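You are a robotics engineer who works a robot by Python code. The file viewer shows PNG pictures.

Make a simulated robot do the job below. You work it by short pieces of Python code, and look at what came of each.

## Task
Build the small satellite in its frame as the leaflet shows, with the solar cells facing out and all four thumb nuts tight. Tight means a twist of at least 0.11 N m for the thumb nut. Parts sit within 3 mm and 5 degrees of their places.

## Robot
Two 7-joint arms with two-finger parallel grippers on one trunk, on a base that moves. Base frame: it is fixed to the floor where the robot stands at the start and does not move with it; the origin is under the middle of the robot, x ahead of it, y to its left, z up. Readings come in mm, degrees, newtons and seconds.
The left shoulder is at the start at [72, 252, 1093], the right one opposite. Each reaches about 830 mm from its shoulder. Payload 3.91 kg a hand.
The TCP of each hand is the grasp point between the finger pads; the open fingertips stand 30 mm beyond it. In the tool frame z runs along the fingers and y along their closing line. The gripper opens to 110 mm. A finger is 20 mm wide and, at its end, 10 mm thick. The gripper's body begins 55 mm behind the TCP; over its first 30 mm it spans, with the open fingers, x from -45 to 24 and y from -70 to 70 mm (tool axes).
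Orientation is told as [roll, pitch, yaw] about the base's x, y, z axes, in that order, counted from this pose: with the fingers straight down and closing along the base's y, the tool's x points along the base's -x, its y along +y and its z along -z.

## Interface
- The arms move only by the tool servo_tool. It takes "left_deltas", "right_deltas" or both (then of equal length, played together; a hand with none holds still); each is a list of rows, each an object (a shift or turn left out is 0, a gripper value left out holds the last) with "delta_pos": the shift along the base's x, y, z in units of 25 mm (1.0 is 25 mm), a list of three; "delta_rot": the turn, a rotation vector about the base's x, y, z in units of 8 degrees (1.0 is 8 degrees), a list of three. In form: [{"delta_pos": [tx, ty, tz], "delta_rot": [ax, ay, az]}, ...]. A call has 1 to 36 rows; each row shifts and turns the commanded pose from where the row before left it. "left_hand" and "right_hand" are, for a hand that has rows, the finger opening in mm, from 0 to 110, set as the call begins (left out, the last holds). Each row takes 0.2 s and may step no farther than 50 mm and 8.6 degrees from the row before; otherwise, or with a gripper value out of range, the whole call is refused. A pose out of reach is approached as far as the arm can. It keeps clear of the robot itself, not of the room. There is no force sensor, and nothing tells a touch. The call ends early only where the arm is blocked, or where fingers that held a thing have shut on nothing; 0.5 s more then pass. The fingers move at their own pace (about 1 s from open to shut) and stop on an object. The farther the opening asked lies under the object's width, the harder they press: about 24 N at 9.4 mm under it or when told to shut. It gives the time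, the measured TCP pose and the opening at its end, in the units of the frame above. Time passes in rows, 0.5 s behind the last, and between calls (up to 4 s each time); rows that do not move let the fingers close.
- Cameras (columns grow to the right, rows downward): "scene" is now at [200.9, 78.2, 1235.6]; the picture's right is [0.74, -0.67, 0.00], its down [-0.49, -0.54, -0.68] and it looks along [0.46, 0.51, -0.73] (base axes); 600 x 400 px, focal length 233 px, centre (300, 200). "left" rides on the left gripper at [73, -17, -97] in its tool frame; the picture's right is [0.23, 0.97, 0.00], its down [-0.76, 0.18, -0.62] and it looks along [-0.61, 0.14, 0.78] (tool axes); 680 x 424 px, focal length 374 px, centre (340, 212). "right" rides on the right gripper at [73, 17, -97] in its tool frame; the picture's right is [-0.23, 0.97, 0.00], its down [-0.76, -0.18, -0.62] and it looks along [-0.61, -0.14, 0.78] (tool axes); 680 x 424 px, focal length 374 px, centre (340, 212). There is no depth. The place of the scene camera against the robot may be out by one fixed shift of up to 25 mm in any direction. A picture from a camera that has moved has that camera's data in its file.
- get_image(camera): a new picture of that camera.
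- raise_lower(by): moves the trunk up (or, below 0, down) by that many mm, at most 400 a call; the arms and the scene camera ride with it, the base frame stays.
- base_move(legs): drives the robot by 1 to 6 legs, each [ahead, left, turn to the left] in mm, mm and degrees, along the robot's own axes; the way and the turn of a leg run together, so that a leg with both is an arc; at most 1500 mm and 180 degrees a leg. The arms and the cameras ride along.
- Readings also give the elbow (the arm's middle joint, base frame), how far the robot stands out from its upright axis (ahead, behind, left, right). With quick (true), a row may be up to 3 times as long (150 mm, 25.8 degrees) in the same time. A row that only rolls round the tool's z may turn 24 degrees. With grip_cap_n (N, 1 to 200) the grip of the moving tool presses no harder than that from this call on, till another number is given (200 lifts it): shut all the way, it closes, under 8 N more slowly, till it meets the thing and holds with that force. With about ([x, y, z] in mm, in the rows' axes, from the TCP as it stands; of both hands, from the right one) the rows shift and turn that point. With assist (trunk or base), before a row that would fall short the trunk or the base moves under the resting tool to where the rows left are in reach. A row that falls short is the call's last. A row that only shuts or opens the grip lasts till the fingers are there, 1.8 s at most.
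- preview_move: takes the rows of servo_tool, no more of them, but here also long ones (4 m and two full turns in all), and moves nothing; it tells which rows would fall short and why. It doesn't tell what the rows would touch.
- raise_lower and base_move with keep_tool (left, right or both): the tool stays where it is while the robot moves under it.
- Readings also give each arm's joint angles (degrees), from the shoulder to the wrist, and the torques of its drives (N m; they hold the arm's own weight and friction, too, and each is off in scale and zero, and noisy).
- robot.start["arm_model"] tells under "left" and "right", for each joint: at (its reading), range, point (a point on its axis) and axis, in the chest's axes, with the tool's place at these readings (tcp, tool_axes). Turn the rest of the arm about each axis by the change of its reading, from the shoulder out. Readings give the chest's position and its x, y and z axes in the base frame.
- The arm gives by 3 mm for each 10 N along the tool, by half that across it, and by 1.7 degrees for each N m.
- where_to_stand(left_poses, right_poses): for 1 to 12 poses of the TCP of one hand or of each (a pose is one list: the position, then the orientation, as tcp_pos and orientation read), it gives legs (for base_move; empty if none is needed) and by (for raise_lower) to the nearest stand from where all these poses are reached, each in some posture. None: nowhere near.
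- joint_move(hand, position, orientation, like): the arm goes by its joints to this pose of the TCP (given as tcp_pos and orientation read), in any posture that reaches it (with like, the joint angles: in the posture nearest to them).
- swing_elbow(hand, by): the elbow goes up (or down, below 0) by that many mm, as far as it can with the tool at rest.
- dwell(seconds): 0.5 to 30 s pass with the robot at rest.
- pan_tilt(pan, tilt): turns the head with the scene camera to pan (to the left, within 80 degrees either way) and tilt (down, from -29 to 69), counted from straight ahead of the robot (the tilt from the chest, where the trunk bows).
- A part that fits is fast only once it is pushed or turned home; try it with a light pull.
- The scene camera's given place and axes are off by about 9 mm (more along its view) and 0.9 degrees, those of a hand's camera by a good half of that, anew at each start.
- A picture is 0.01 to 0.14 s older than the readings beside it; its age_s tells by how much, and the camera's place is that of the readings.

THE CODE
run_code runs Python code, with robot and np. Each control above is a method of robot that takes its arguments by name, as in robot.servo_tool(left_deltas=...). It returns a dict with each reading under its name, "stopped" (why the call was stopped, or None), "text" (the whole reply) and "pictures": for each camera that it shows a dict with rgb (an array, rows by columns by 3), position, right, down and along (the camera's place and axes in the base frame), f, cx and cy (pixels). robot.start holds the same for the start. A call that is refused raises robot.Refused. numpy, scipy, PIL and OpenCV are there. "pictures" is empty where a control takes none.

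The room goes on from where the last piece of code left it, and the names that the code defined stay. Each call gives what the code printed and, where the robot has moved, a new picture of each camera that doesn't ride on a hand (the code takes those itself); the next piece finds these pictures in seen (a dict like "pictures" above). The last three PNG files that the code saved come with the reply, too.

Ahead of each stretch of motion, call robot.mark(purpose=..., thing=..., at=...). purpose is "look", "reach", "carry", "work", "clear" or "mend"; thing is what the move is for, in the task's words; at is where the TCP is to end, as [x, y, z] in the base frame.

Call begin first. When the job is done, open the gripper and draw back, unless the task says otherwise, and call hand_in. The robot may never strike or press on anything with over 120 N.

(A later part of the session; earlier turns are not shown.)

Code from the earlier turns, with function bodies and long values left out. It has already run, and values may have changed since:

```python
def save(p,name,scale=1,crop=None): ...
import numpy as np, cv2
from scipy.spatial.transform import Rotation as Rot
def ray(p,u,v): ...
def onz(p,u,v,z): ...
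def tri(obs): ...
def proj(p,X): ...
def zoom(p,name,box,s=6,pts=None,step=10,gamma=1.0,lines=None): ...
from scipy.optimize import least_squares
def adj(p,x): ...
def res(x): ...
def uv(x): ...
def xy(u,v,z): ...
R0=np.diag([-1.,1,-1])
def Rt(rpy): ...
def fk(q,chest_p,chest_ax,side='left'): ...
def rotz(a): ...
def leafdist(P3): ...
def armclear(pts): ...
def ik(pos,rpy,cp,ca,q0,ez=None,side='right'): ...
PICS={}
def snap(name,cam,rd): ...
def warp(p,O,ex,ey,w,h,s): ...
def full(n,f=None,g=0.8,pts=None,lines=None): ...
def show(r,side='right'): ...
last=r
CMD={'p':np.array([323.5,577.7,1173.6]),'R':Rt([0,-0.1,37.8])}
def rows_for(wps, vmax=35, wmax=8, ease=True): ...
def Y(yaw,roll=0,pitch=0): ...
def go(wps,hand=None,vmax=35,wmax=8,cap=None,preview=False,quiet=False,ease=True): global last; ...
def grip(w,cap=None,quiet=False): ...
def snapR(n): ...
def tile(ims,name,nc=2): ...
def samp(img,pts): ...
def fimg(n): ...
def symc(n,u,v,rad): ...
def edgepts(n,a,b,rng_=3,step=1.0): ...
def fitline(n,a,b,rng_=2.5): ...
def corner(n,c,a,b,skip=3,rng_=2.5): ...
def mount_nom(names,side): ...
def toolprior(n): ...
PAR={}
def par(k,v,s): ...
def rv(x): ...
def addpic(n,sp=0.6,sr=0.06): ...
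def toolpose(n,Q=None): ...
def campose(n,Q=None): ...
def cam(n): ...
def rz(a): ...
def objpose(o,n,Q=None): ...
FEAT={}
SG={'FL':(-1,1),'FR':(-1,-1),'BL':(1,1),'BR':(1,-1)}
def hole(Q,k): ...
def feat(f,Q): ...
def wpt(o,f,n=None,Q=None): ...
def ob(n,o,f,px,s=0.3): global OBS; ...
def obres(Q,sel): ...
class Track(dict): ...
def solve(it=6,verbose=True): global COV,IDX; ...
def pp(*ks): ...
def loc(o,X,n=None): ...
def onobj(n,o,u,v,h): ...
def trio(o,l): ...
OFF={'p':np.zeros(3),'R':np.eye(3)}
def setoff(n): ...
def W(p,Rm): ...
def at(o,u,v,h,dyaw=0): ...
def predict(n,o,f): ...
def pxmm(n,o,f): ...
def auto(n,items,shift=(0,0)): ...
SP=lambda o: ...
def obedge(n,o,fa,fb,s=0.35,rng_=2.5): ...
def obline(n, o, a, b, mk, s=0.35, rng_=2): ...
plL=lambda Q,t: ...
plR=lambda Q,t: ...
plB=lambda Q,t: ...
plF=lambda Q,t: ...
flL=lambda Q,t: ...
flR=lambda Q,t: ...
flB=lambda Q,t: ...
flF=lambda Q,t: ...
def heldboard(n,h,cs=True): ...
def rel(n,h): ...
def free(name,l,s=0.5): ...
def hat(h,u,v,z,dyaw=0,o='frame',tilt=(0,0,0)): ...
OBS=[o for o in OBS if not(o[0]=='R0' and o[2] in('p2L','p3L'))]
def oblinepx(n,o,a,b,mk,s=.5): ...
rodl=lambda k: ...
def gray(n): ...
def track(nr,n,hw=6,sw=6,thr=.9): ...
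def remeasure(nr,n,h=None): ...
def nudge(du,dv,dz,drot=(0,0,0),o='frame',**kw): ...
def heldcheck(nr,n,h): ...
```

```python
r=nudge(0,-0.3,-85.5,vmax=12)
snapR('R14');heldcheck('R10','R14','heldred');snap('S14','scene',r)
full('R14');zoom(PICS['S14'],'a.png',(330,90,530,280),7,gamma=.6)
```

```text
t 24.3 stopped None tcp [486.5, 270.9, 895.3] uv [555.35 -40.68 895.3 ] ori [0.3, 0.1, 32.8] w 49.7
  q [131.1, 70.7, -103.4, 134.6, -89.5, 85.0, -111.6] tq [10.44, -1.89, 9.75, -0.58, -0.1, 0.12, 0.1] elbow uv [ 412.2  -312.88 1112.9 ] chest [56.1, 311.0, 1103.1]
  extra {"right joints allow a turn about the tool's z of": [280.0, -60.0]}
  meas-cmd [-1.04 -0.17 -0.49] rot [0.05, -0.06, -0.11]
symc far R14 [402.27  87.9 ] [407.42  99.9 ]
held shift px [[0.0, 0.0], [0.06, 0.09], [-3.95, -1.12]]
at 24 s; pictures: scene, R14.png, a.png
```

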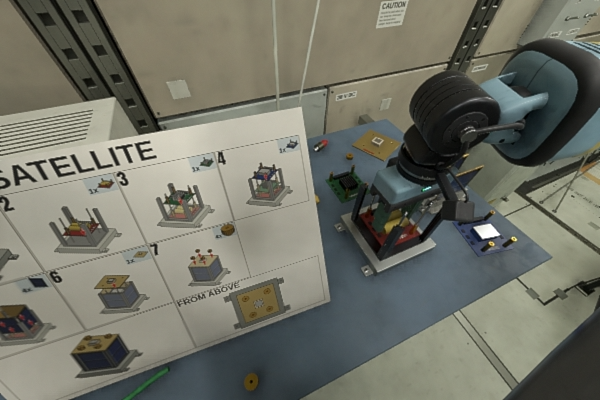

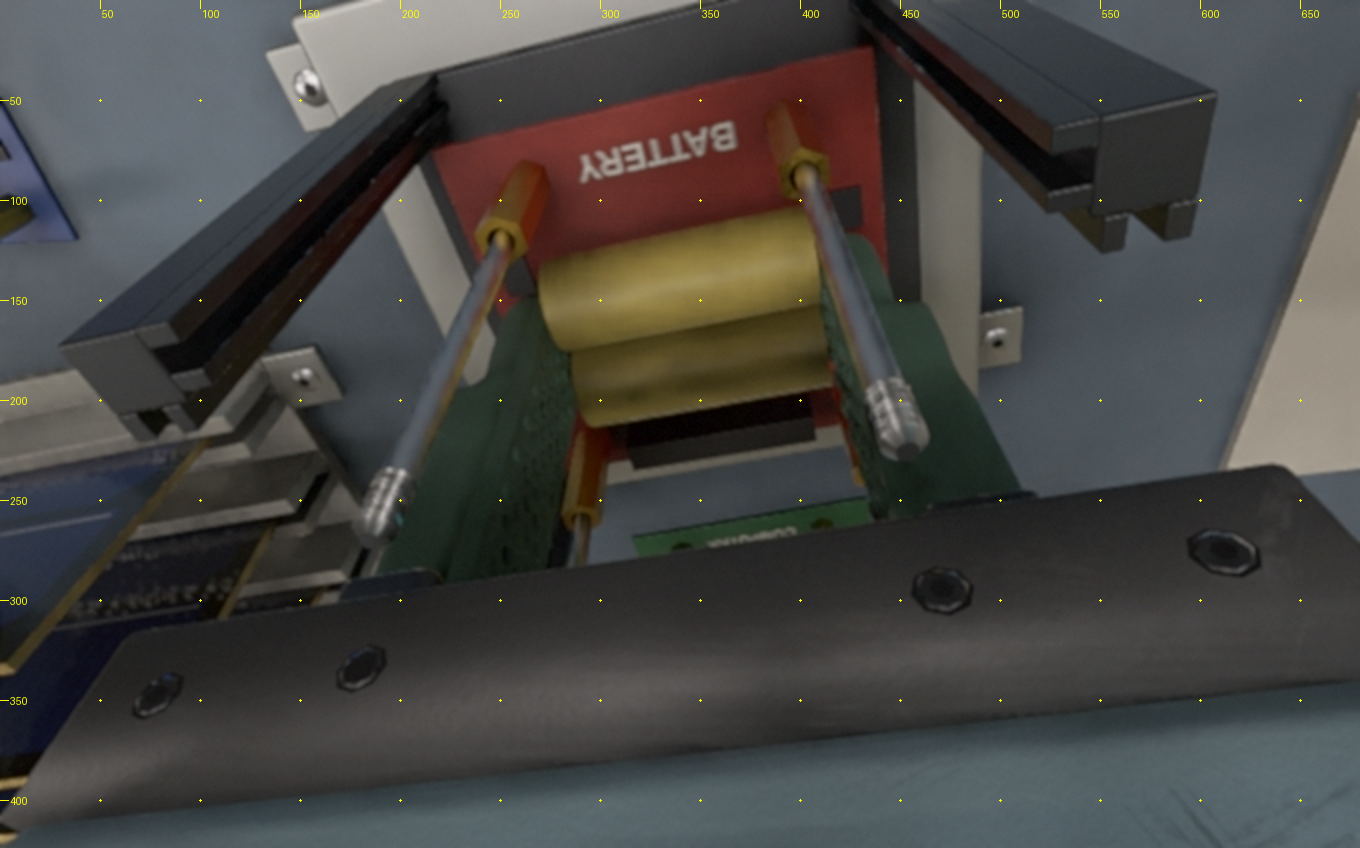

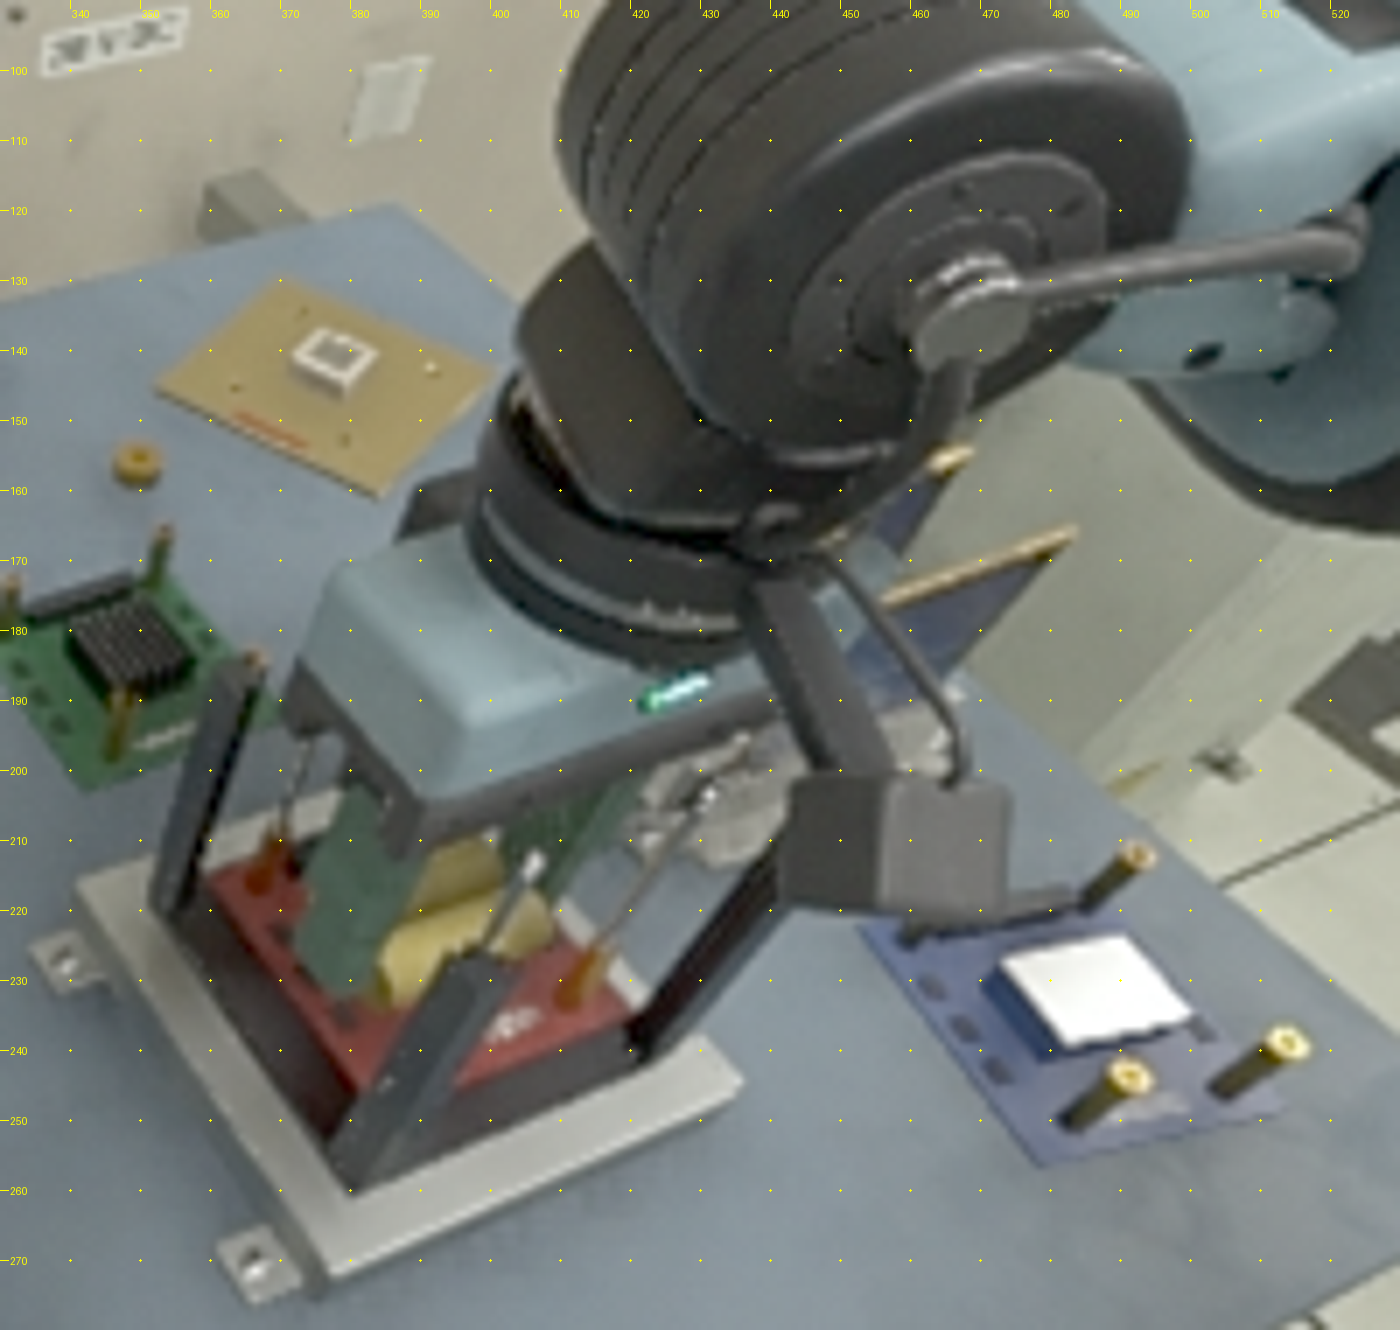

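```python
def fitscene(n,l):
    p=PICS[n]
    s=least_squares(lambda x:np.concatenate([proj(adj(p,x),X_)-px for X_,px in l]+[x[3:6]/0.9*0.5,x[:3]/30*0.5]),np.zeros(6));print(s.x,np.abs(s.fun[:-6]).max());return s.x
SX=fitscene('S14',[(wpt('blue','spFL'),(491.5,243.7)),(wpt('blue','spFR'),(514,238.8)),(wpt('blue','spBR'),(492.8,212.2)),(wpt('nut1','nut'),(349.8,155.3)),(wpt('green','spBR'),(353.5,166)),(wpt('frame','plFL'),(375,272.5)),(wpt('frame','plFR'),(436.3,244.8)),(wpt('frame','plBL'),(340.7,216.3)),(wpt('lid','lcFL'),(352,145)),(wpt('lid','lcBL'),(370,129.5))])
SC=adj(PICS['S14'],SX)
n='R14';addpic(n);t,Rm=toolpose(n)
def ontool(u,v,ax,val):
    o,d=ray(SC,u,v);o=Rm.T@(o-t);d=Rm.T@d;return o+d*(val-o[ax])/d[ax]
print(ontool(389,159.5,0,-45),ontool(386.5,167,0,-45),ontool(372.5,183.5,1,70),ontool(390,204,1,70),ontool(386,213,1,70),ontool(370,192,1,70))
a=zoom(PICS[n],None,(20,150,130,230),8,gamma=.5,step=5);b=zoom(PICS[n],None,(505,35,615,135),8,gamma=.5,step=5)
c=zoom(PICS[n],None,(165,215,225,285),10,gamma=.6,step=5,pts=[predict(n,'frame',lambda Q:(-31,-24,z)) for z in(120,125,130,135)]);d=zoom(PICS[n],None,(420,175,480,245),10,gamma=.6,step=5,pts=[predict(n,'frame',lambda Q:(-31,24,z)) for z in(120,125,130,135)])
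tile([a,b],'a.png');tile([c,d],'b.png')
```

```text
[ 3.04 16.08 -4.97  0.24  0.29  0.53] 1.3842747699637812
[-45.    10.97 -88.94] [-45.    10.25 -73.05] [ -5.38  70.   -96.3 ] [ 34.01  70.   -96.37] [ 34.33  70.   -77.58] [ -4.66  70.   -79.51]
at 24 s; pictures: a.png, b.png
```

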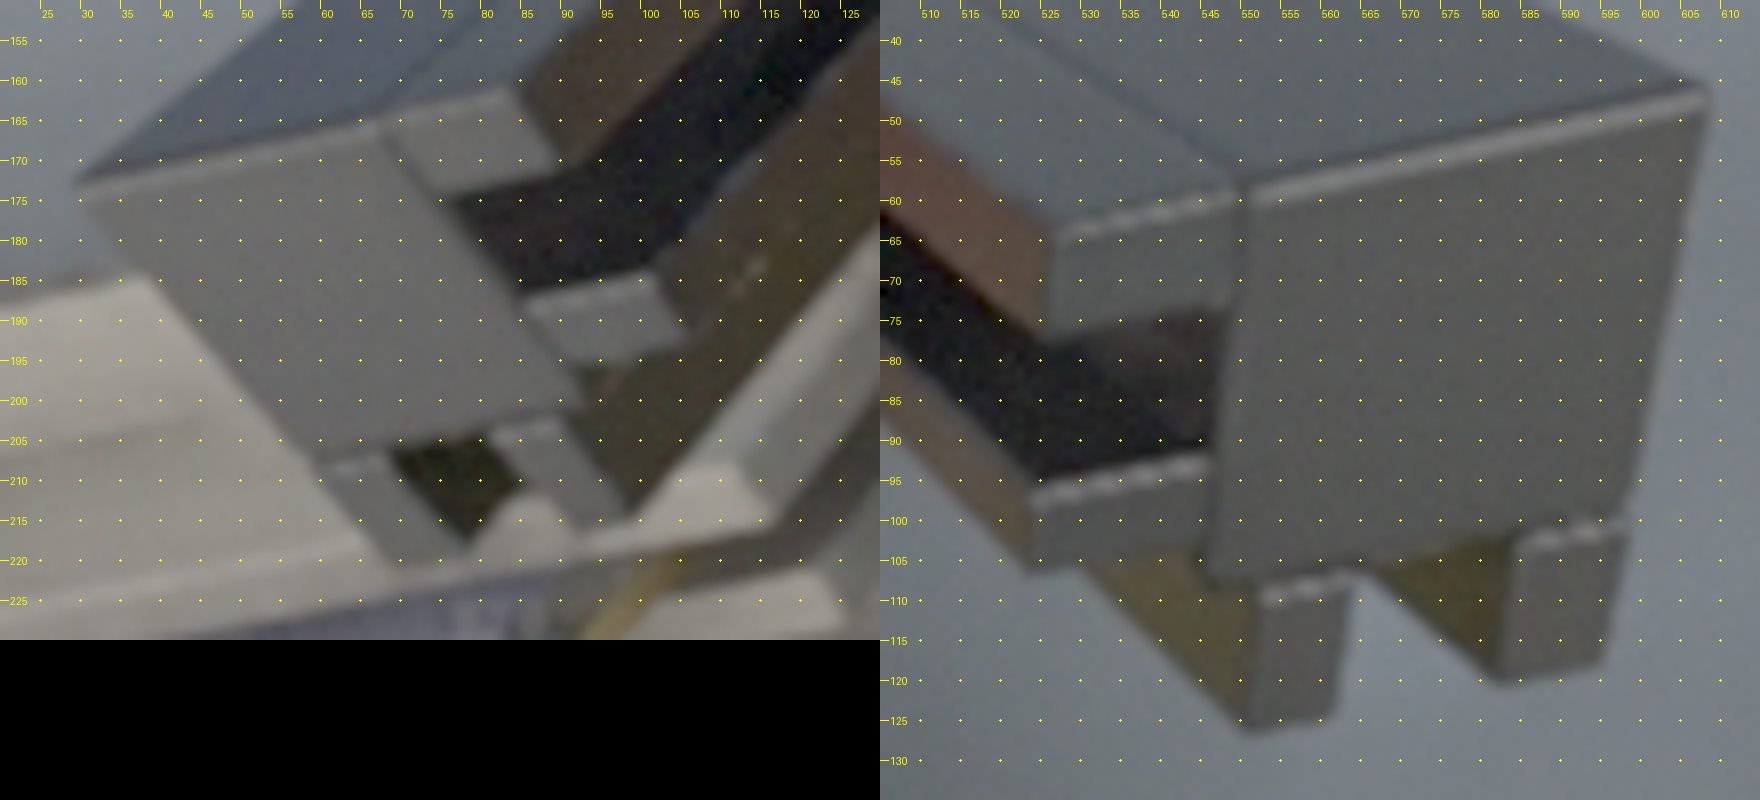

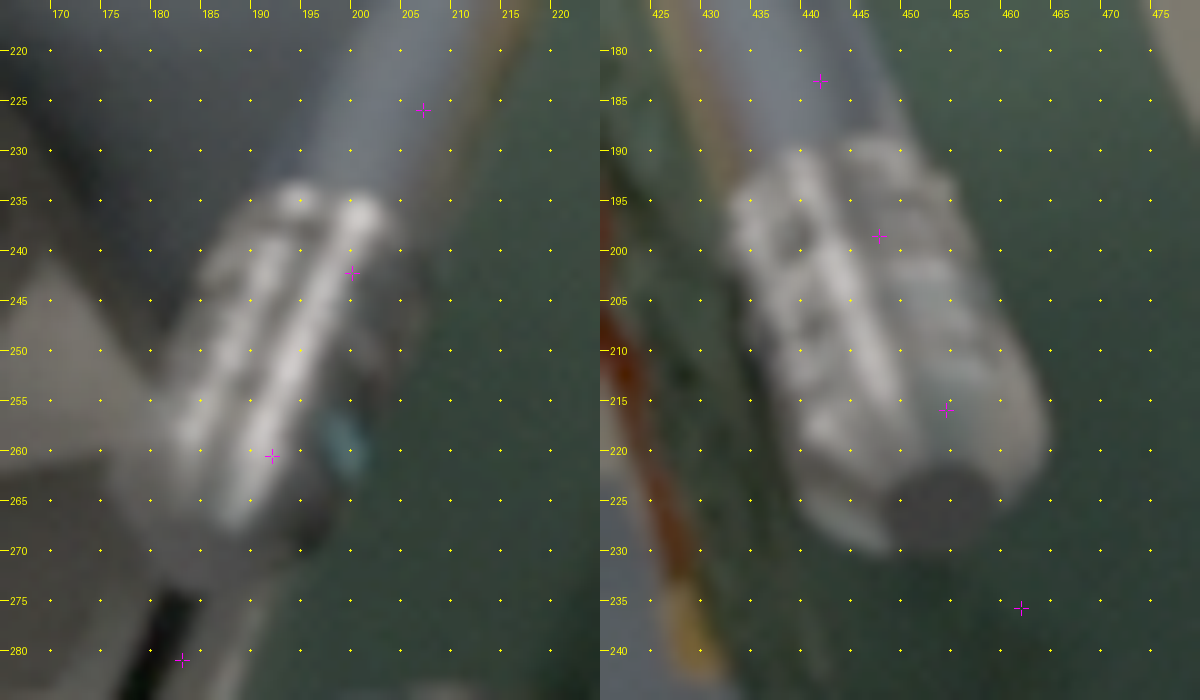

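```python
par('tiph',132.3,2)
for k in SG: FEAT['tip'+k]=lambda Q,k=k:(*hole(Q,k),Q['tiph'][0])
n='R14'
ob(n,'frame','tipFL',(453.7,225.8),.5);ob(n,'frame','tipFR',(184.5,270),1.0);ob(n,'frame','postFR',(28.3,172.6),.6);ob(n,'frame','postFL',(609.3,45.6),.6)
for f,c,a,b in(('tabBLf',(511,153),(493,156),(510.5,178)),('tabBLb',(510.5,181),(511,157),(492,184)),('tabFRf',(132.5,26),(147,21.5),(150,60)),('tabFRb',(152.5,66),(135,31),(165,63)),('plFR',(145,10),(178,1),(163,50))): ob(n,'frame',f,corner(n,c,a,b,2,1.5),.45)
obline(n,'frame',(490.3,80),(489,190),plL);obline(n,'frame',(193,97),(232,185),plR);obline(n,'frame',(457.5,45),(460,145),flL)
solve(4);pp('posth','pw','tiph','floorh','TR14','zt');setoff(n);rel(n,'heldred')
ph=PAR['posth'][0]
for px in [(84,160.5),(90.3,171.3),(101.5,183.7),(107,192.7),(76,174.5),(85,186.7),(68.3,206),(80.5,203.3),(526.5,63),(525,78),(523.7,95.3),(523,107),(549,73),(546.5,91.3),(584.3,102),(564.3,106),(561.5,125),(582,121)]: print(px,onobj(n,'frame',*px,ph))
```

```text
rms 0.95 256
  out ('R14', 'frame', <function obline.<locals>.<lambda> at 0x7f720f1b8860>) [-6.18  0.  ]
posth [120.58] +- [0.44]
pw [50.35] +- [0.08]
tiph [132.87] +- [0.44]
floorh [25.48] +- [0.44]
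TR14 [-0.33  0.37  0.52 -0.06  0.   -0.01] +- [0.23 0.21 0.27 0.04 0.05 0.05]
zt [816.93] +- [0.72]
off [-0.72  0.64 -0.45] [-0.03 -0.02 -0.14]
held in frame [-0.24 -0.33 39.46] [ 0.24  0.04 -0.21]
(84, 160.5) [-50.42 -38.53 120.58]
(90.3, 171.3) [-48.14 -38.84 120.58]
(101.5, 183.7) [-45.23 -38.48 120.58]
(107, 192.7) [-43.14 -38.7  120.58]
(76, 174.5) [-48.11 -41.89 120.58]
(85, 186.7) [-45.32 -41.99 120.58]
(68.3, 206) [-41.97 -48.18 120.58]
(80.5, 203.3) [-42.02 -45.37 120.58]
(526.5, 63) [-50.43  38.57 120.58]
(525, 78) [-48.11  38.51 120.58]
(523.7, 95.3) [-45.28  38.51 120.58]
(523, 107) [-43.26  38.53 120.58]
(549, 73) [-48.09  42.08 120.58]
(546.5, 91.3) [-45.15  42.01 120.58]
(584.3, 102) [-41.93  48.19 120.58]
(564.3, 106) [-41.94  45.11 120.58]
(561.5, 125) [-38.51  45.1  120.58]
(582, 121) [-38.51  48.36 120.58]
at 24 s; pictures: none, as the robot has not moved
```

```python
OBS=[o for o,e in zip(OBS,obres(PAR,OBS)) if np.linalg.norm(e)<6]
r=nudge(0.1,0.15,-14.6,vmax=4)
snapR('R15');addpic('R15');heldcheck('R10','R15','heldred')
n='R15';full(n,pts=[predict(n,'heldred',k) for k in('cFL','cFR')]+[predict(n,'frame',k) for k in('postFL','postFR')])
```

```text
t 25.5 stopped None tcp [486.8, 273.2, 882.1] uv [556.86 -38.92 882.1 ] ori [0.1, 0.2, 32.8] w 49.7
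  q [129.2, 70.3, -104.2, 134.4, -91.7, 83.7, -111.3] tq [8.84, -1.85, 8.02, -0.63, 0.04, 0.06, 0.05] elbow uv [ 416.21 -314.8  1106.7 ] chest [55.8, 310.9, 1103.2]
  extra {"right joints allow a turn about the tool's z of": [280.0, -60.0]}
  meas-cmd [-0.74  1.95  0.91] rot [-0.17, -0.08, -0.11]
symc far R15 [402.27  87.9 ] [404.94  95.26]
symc far R15 [250.63 120.75] [242.99 129.65]
held shift px [[0.0, 0.0], [0.0, 0.0], [2.51, -0.24]]
at 26 s; pictures: scene, R15.png
```

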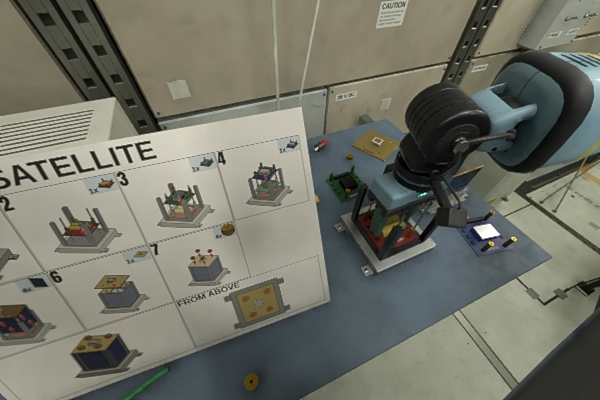

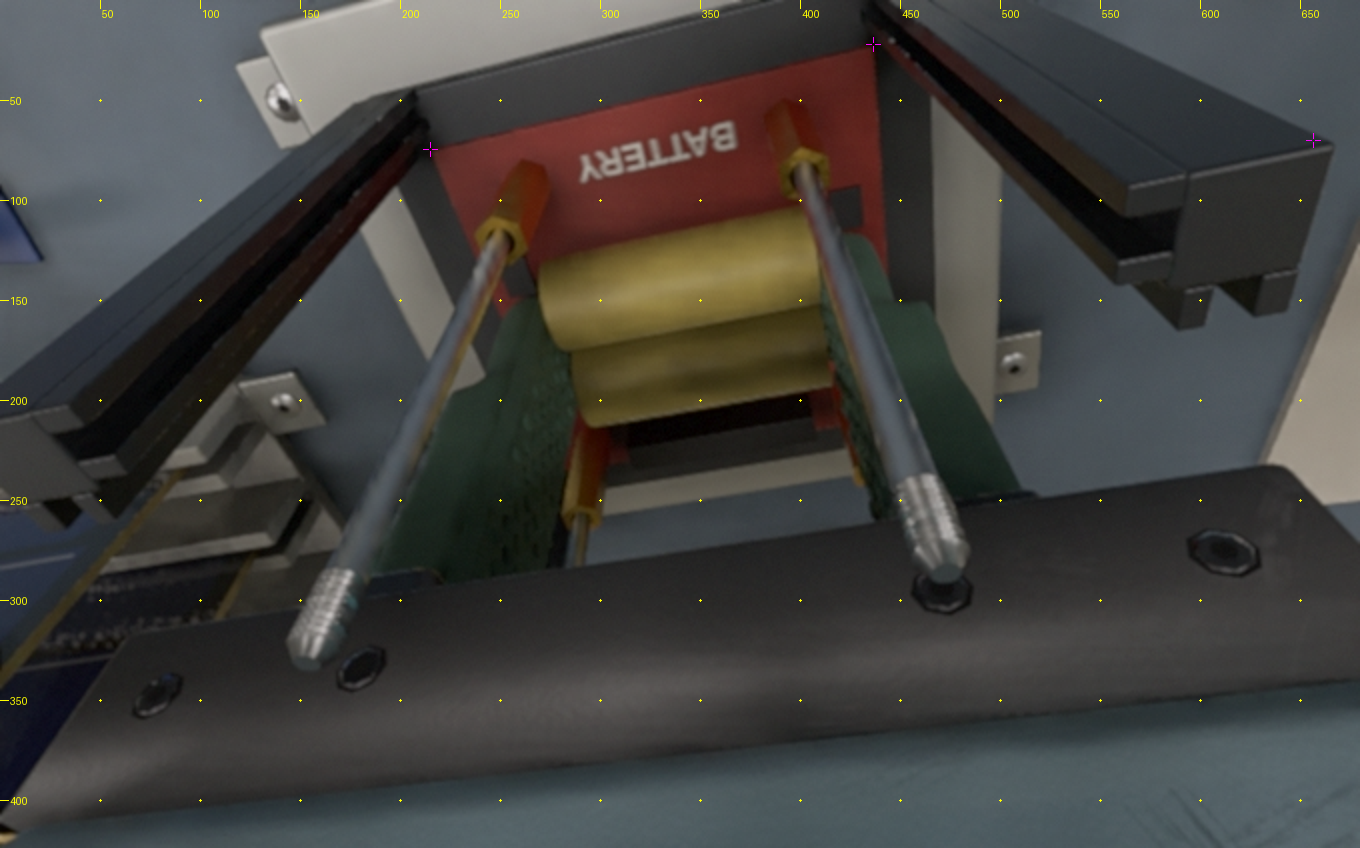

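```python
n='R15'
ob(n,'frame','tipFL',(473,287),.6);ob(n,'frame','tipFR',(153,331),.8);ob(n,'frame','postFL',corner(n,(667,72),(600,85),(652,128)),.8)
for f,c,a,b in(('tabBLf',(521,165),(502,168),(519.5,191)),('tabBLb',(519.5,194),(521,168),(500,197)),('tabFRf',(117.5,32),(132,28),(137,68)),('plFR',(129.5,15.5),(175,2.5),(150,56))): ob(n,'frame',f,corner(n,c,a,b,2,1.5),.45)
obline(n,'frame',(500.3,92),(497,200),plL);obline(n,'frame',(182,116),(213,176),plR);obline(n,'frame',(465.5,52),(467.5,155),flL);obline(n,'frame',(305,256.5),(428,238.5),plB);obline(n,'frame',(305,242.5),(420,225),flB)
solve(4);pp('posth','pw','tiph','floorh','plate','zt','frame');setoff(n);rel(n,'heldred')
```

```text
rms 0.55 272
  out ('R14', 'frame', 'tabFRb') [0.97 1.19]
  out ('R14', 'frame', <function obline.<locals>.<lambda> at 0x7f720f1b93a0>) [-1.11  0.  ]
posth [120.58] +- [0.42]
pw [50.38] +- [0.06]
tiph [132.82] +- [0.41]
floorh [25.63] +- [0.4]
plate [64.43 20.04] +- [0.09 0.43]
zt [816.95] +- [0.72]
frame [487.39 272.71  32.96] +- [0.36 0.22 0.07]
off [-0.71  1.05  0.99] [-0.19 -0.07 -0.15]
held in frame [ 0.01 -0.11 26.27] [ 0.1   0.09 -0.23]
at 26 s; pictures: none, as the robot has not moved
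```

```python
robot.mark(purpose='clear',thing='red board',at=list(wpt('frame',lambda Q:(0,0,185))))
grip(58,quiet=True)
OFF['p']=np.array([-0.75,0.95,-0.35]);OFF['R']=rv([-0.06,0.03,0]);OFF0={k:v.copy() for k,v in OFF.items()}
robot.mark(purpose='reach',thing='green board',at=list(wpt('green',lambda Q:(0,0,35))))
r=go([at('frame',-0.9,0,160),at('frame',5,0,182),at('frame',50,0,186),at('green',-30,0,165),at('green',0,0,115),at('green',0,0,75)],vmax=30)
n='R16';snapR(n);addpic(n);pts=auto(n,[('green','spFL'),('green','spFR'),('green','spBR'),('nut1','nut')]);solve(3);setoff(n);full(n,pts=pts)
snap('S16','scene',r);zoom(PICS['S16'],'a.png',(310,110,490,280),7,gamma=.6)
```

```text
t 29.1 stopped None tcp [610.0, 349.4, 891.0] uv [701.67 -42.87 891.  ] ori [-0.1, 0.2, 33.8] w 57.5
  q [128.4, 55.3, -102.6, 102.2, -86.6, 83.5, -129.9] tq [15.03, -1.09, 11.17, -0.61, -0.11, 0.02, 0.11] elbow uv [ 482.62 -258.87 1115.1 ] chest [56.1, 310.9, 1103.3]
  extra {"right joints allow a turn about the tool's z of": [300.0, -40.0]}
  meas-cmd [-1.42  1.57 -1.3 ] rot [-0.25, 0.14, -0.27]
rms 0.55 276
  out ('R14', 'frame', 'tabFRb') [0.94 1.1 ]
  out ('R14', 'frame', <function obline.<locals>.<lambda> at 0x7f720f1b93a0>) [-1.09  0.  ]
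off [-0.88  1.47 -0.41] [-0.25  0.1  -0.26]
at 29 s; pictures: scene, R16.png, a.png
```

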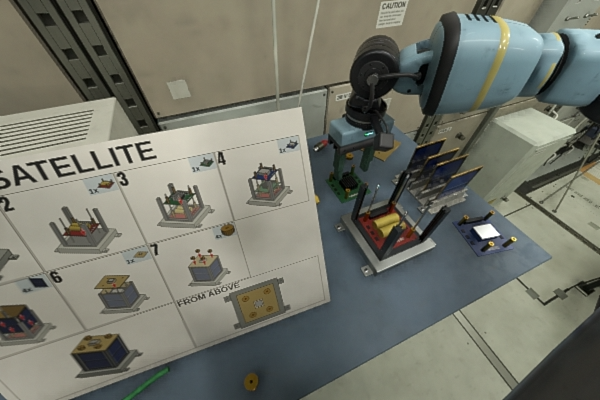

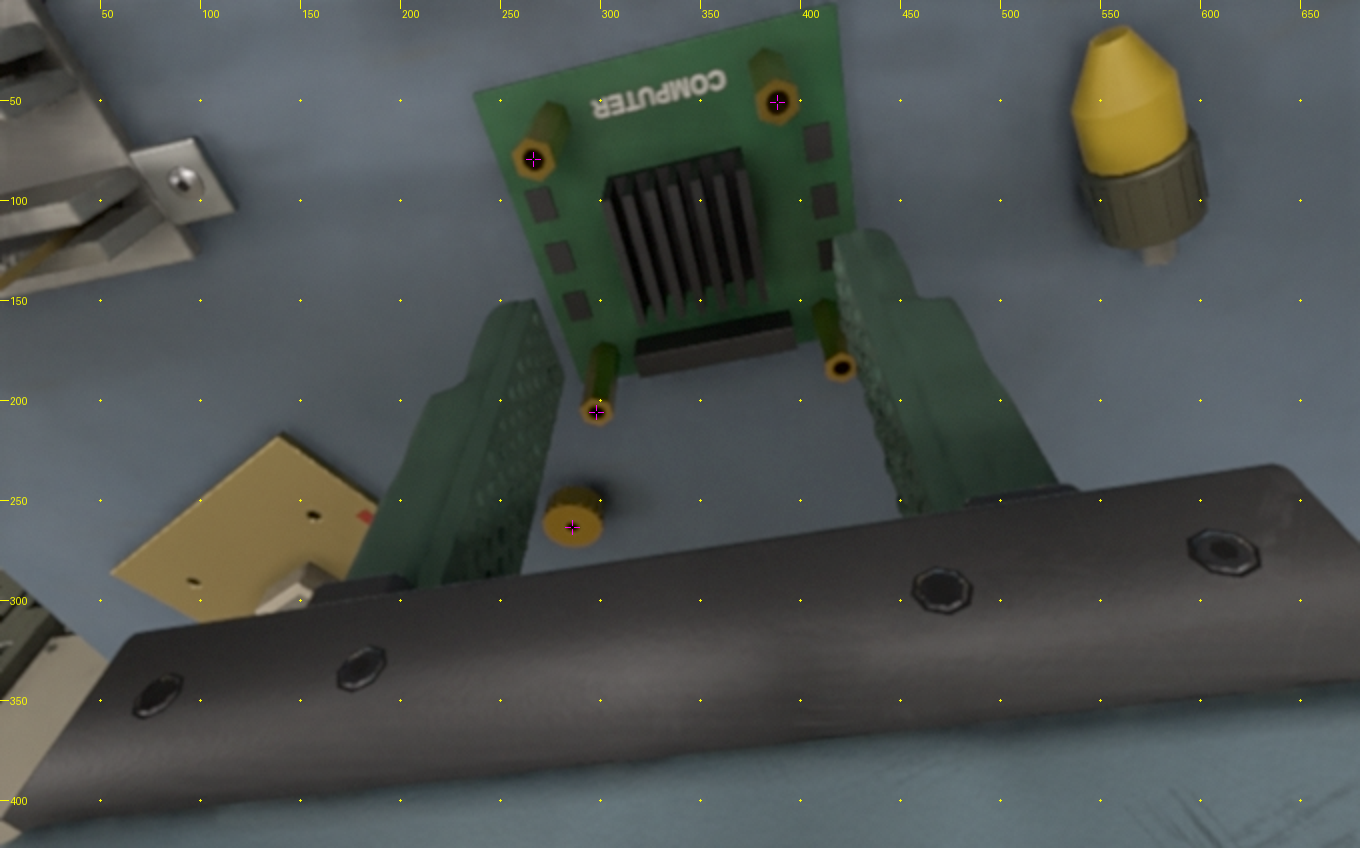

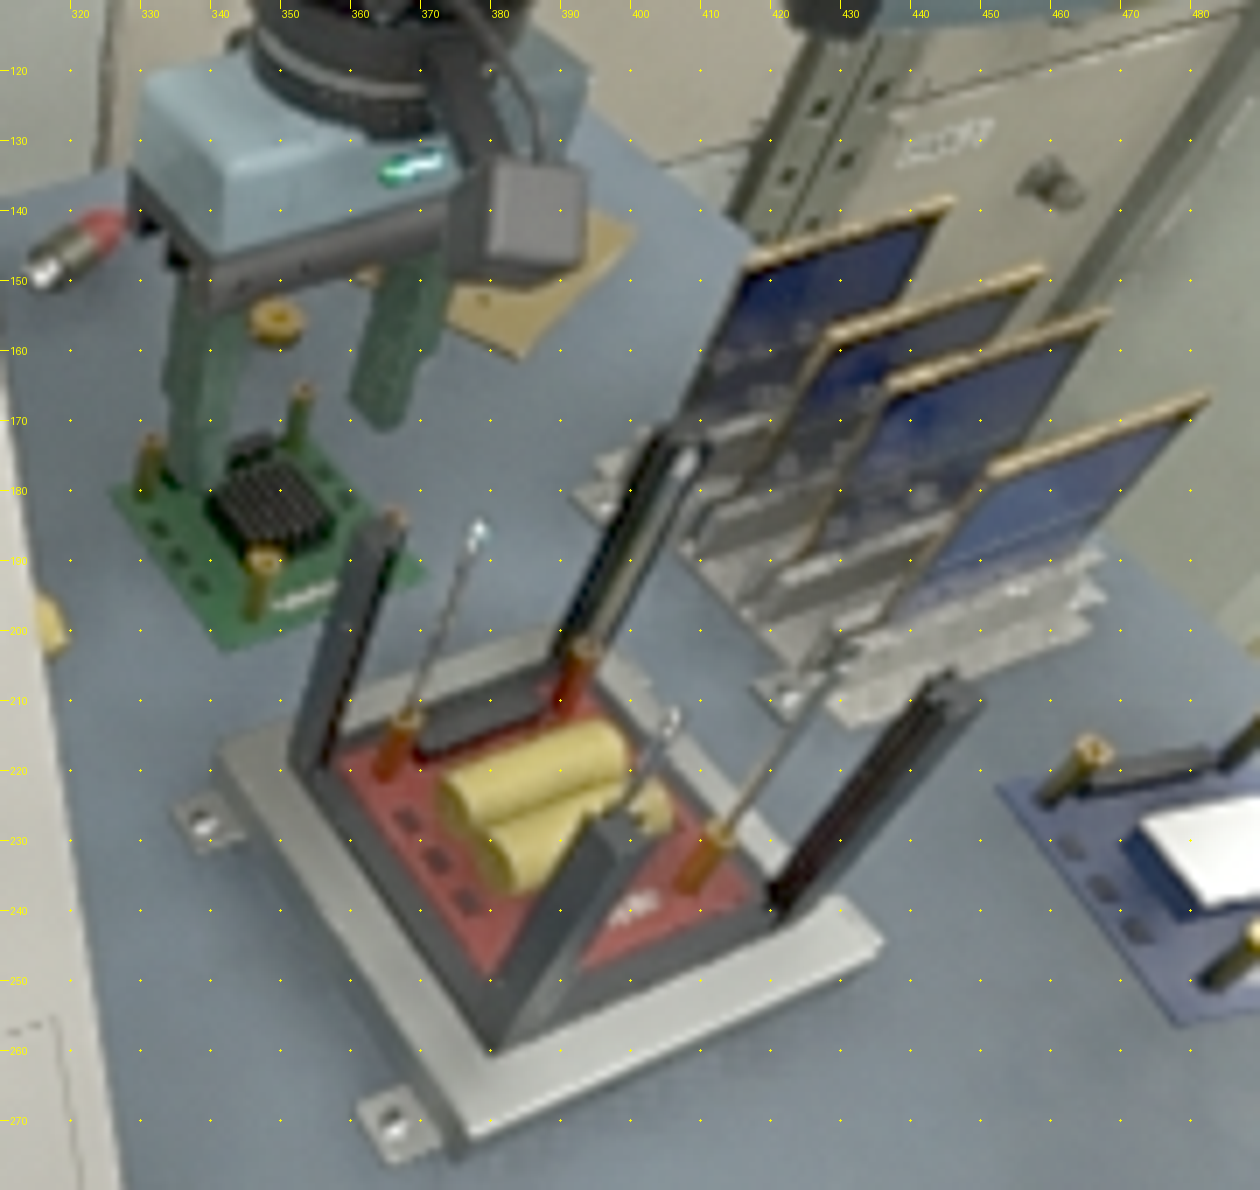

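```python
def intool(p,n):
    t,Rm=toolpose(n);q=dict(p);q['position']=Rm.T@(p['position']-t)
    for k in('right','down','along'): q[k]=Rm.T@p[k]
    return q
A_=intool(adj(PICS['S14'],SX),'R14');B_=intool(adj(PICS['S16'],SX),'R16')
for a,b in [((455,220),(379.5,147.3)),((473,221),(393,148)),((457,201),(380.5,133)),((474,202),(393.5,133.7)),((386,213),(339,155.5)),((372.5,183.5),(328.5,134))]: print(*tri([(A_,*a),(B_,*b)]))
print(uv(wpt('frame','tipBL')),uv(wpt('frame','postBL')),uv(wpt('green',lambda Q:(0,0,35))))
for px in [(301,98),(373,83),(384,151),(319,163)]: print(onobj('R16','green',*px,16))
```

```text
[  90.86   30.54 -113.85] [0.23 0.23]
[  99.11   11.65 -112.43] [0.25 0.25]
[  77.09   23.19 -128.23] [0.26 0.26]
[  84.66    4.73 -126.46] [0.16 0.16]
[ 22.66  53.21 -54.46] [0.03 0.03]
[-21.16  53.13 -73.82] [0.58 0.58]
[588.25  -9.84 949.79] [607.76  10.41 937.55] [701.88 -43.77 851.99]
[-16.34 -15.8   16.  ]
[-15.86  16.17  16.  ]
[17.6  15.72 16.  ]
[ 17.19 -16.56  16.  ]
at 29 s; pictures: none, as the robot has not moved
```

```python
OFF['p']=np.array([-0.85,1.25,-0.4]);OFF['R']=rv([-0.1,0.05,-0.1])
r=go([at('green',0,0,36)],hand=44,vmax=20)
n='R17';snapR(n);addpic(n);auto(n,[('green','spFL'),('green','spFR')])
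for f,g1,g2 in(('cFR',(-40,0),(-20,-40)),('cFL',(-40,0),(-20,40))):
    ob(n,'green',f,corner(n,predict(n,'green',f),predict(n,'green',lambda Q:(*g1,1.7)),predict(n,'green',lambda Q:(*g2,1.7)),3,3),.4)
solve(3,False);setoff(n)
r=grip(18)
assert 28<r['right_width']<35
def initheld(h,o,n,sig=(2,2,.4,1,1,1)):
    t,Rm=toolpose(n);H=Rm@R0;to,Ro=objpose(o,n)
    par(h,np.concatenate([H.T@(to-t),np.degrees(Rot.from_matrix(H.T@Ro).as_rotvec())]),np.array(sig));print(h,PAR[h])
initheld('heldgreen','green',n)
OFF.update({k:v.copy() for k,v in OFF0.items()})
robot.mark(purpose='carry',thing='green board',at=list(wpt('frame',lambda Q:(0,0,92))))
r=go([at('green',0,0,150),at('green',-25,0,185),at('frame',30,0,192),at('frame',0,0,188),at('frame',0,0,36+138)],vmax=30)
n='R18';snapR(n);addpic(n)
def trackworld(nr,n,**kw):
    global OBS
    keep=OBS;OBS=[o for o in OBS if not(o[0]==nr and o[1].startswith('held'))];rem=[o for o in keep if (o[0]==nr and o[1].startswith('held'))]
    c=track(nr,n,**kw);OBS+=rem;return c
print(trackworld('R10',n));pts=heldboard(n,'heldgreen');solve(3);pp('heldgreen');setoff(n);rel(n,'heldgreen');full(n,pts=[o[3] for o in OBS if o[0]==n and len(o[3])==2])
```

```text
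t 30.0 stopped None tcp [610.1, 349.1, 853.1] uv [701.59 -43.18 853.1 ] ori [-0.1, 0.2, 33.8] w 43.5
  q [124.2, 55.0, -103.6, 101.6, -89.8, 79.5, -129.7] tq [14.56, -1.33, 11.12, -1.01, -0.03, 0.04, 0.03] elbow uv [ 486.42 -255.99 1101.2 ] chest [56.0, 311.0, 1103.3]
  extra {"right joints allow a turn about the tool's z of": [300.0, -40.0]}
  meas-cmd [-1.42  1.59 -0.29] rot [-0.29, 0.16, -0.32]
off [-0.87  1.26 -0.5 ] [-0.3   0.11 -0.29]
t 30.6 stopped None tcp [610.2, 349.2, 853.1] uv [701.73 -43.15 853.1 ] ori [-0.1, 0.2, 33.8] w 31.1
  q [124.2, 54.9, -103.6, 101.6, -89.8, 79.5, -129.7] tq [14.92, -0.61, 10.99, -0.35, -0.06, 0.04, 0.11] elbow uv [ 486.42 -255.99 1101.2 ] chest [56.0, 310.9, 1103.3]
  extra {"right joints allow a turn about the tool's z of": [300.0, -40.0]}
  meas-cmd [-1.32  1.69 -0.29] rot [-0.29, 0.16, -0.32]
heldgreen [  0.1    0.12 -35.95   0.13  -0.16   0.19]
t 31.8 stopped stopped in row 5 (right hand): the held thing left the tool; the commanded pose is now the measured one tcp [609.2, 346.6, 957.7] uv [699.47 -44.77 957.7 ] ori [0.0, 0.0, 33.9] w 17.8
  q [134.2, 55.5, -99.0, 101.9, -81.8, 90.8, -130.3] tq [15.18, -1.74, 11.24, -2.03, 0.0, 0.19, 0.04] elbow uv [ 480.72 -261.21 1136.9 ] chest [54.5, 311.2, 1103.8]
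  extra {"right joints allow a turn about the tool's z of": [300.0, -40.0], 'stopped in row 5 (right hand)': 'the held thing left the tool; the commanded pose is now the measured one'}
  meas-cmd [121.1   74.82 -33.58] rot [-0.06, 0.03, 0.94]
0
rms 0.55 284
  out ('R14', 'frame', 'tabFRb') [0.93 1.09]
  out ('R14', 'frame', <function obline.<locals>.<lambda> at 0x7f720f1b93a0>) [-1.09  0.  ]
heldgreen [ -2.46   0.66 -35.89  -1.4    0.47   2.21] +- [0.27 0.14 0.35 0.2  0.24 0.12]
off [121.53  75.29 -33.01] [-0.02  0.08  0.93]
held in frame [140.44  -3.45 105.69] [-1.34  0.48  3.14]
at 32 s; pictures: scene, R18.png
```

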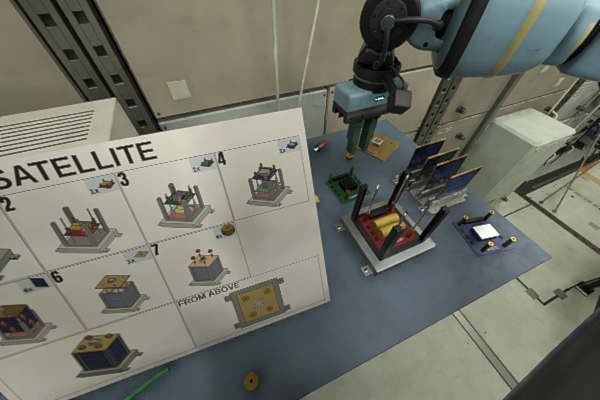

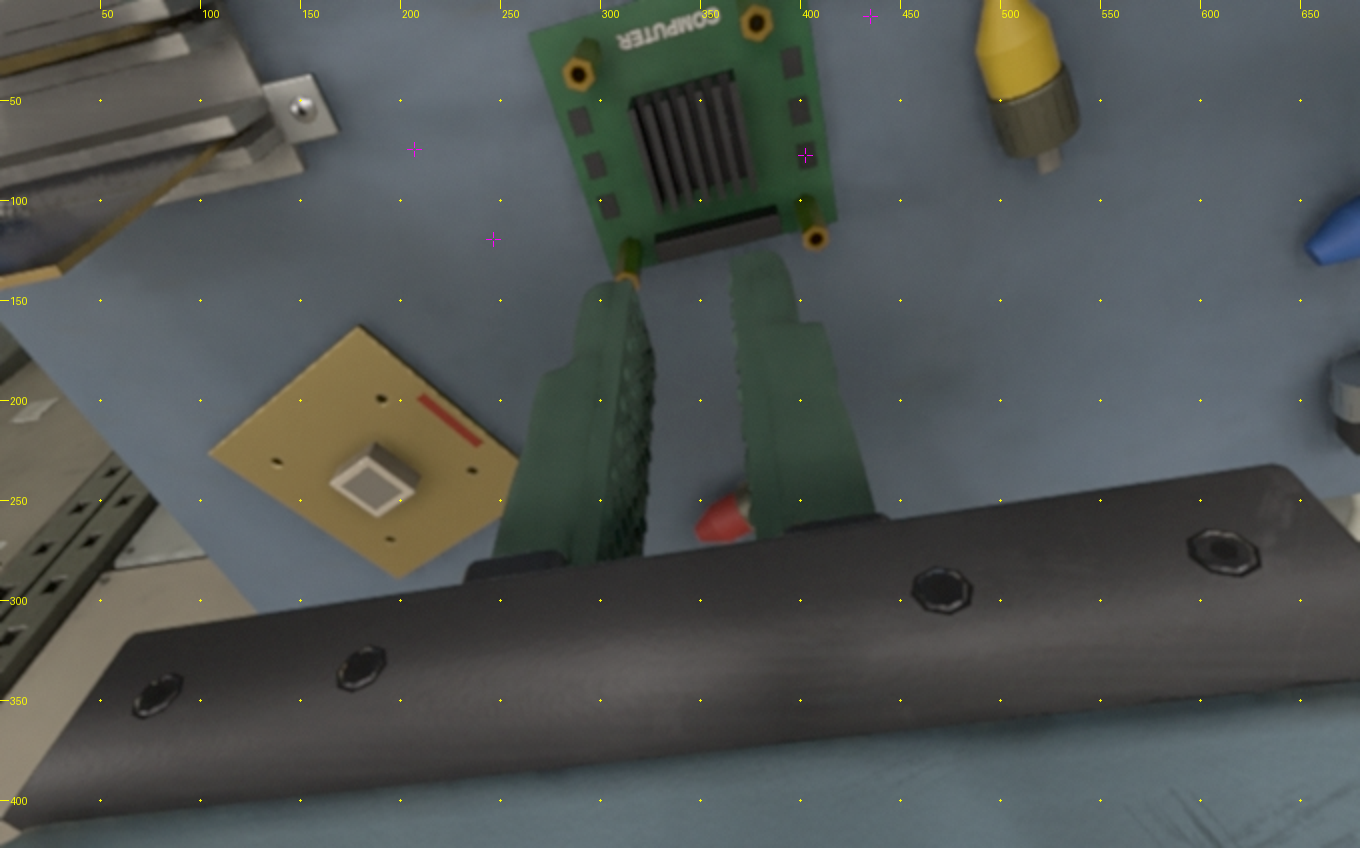

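```python
OBS=[o for o in OBS if o[0]!='R18']
def resync():
    CMD['p']=np.array(last['right_tcp_pos']);CMD['R']=Rt(last['right_orientation'])
n='R18';par('green2',PAR['green'],10);par('heldgreen',[0,0,-36,0,0,0],2)
pts=auto(n,[('green2','spFL'),('green2','spFR'),('green2','spBL')]+[('lid','lh'+k) for k in SG]);solve(4);pp('green','green2','TR18','lid','lidd')
CMD['p'],CMD['R']=toolpose(n);PICS[n]['cmd']=(CMD['p'].copy(),CMD['R'].copy())
zoom(PICS['R17'],'a.png',(240,80,450,250),7,gamma=.45,pts=[predict('R17','green',lambda Q:(-16,v,z)) for v in(-16,16) for z in(1.7,6,16)])
zoom(PICS['R16'],'b.png',(285,60,405,190),9,gamma=.45,pts=[predict('R16','green',lambda Q:(-16,v,z)) for v in(-16,16) for z in(1.7,6,16)])
zoom(PICS['L0'],'c.png',(200,178,285,250),12,gamma=.45,pts=[predict('L0','green',lambda Q:(u,16,z)) for u in(-16,16) for z in(1.7,6,16)])
```

```text
symc far R18 [408.5 122.5] [403.43 121.93]
rms 0.74 287
  out ('R14', 'frame', 'tabFRb') [0.97 1.19]
  out ('R14', 'frame', <function obline.<locals>.<lambda> at 0x7f720f1b93a0>) [-1.11  0.  ]
  out ('R18', 'green2', 'spBL') [-0.57 -2.23]
green [610.64 348.77  34.02] +- [0.36 0.24 0.07]
green2 [607.91 348.53  35.65] +- [0.5  0.36 0.22]
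TR18 [-0.16  0.36 -0.56 -0.    0.    0.01] +- [0.44 0.33 0.41 0.06 0.06 0.06]
lid [785.4  275.53 -31.01] +- [0.54 0.38 0.14]
lidd [50.56  3.6 ] +- [0.2 0.5]
at 32 s; pictures: a.png, b.png, c.png
```

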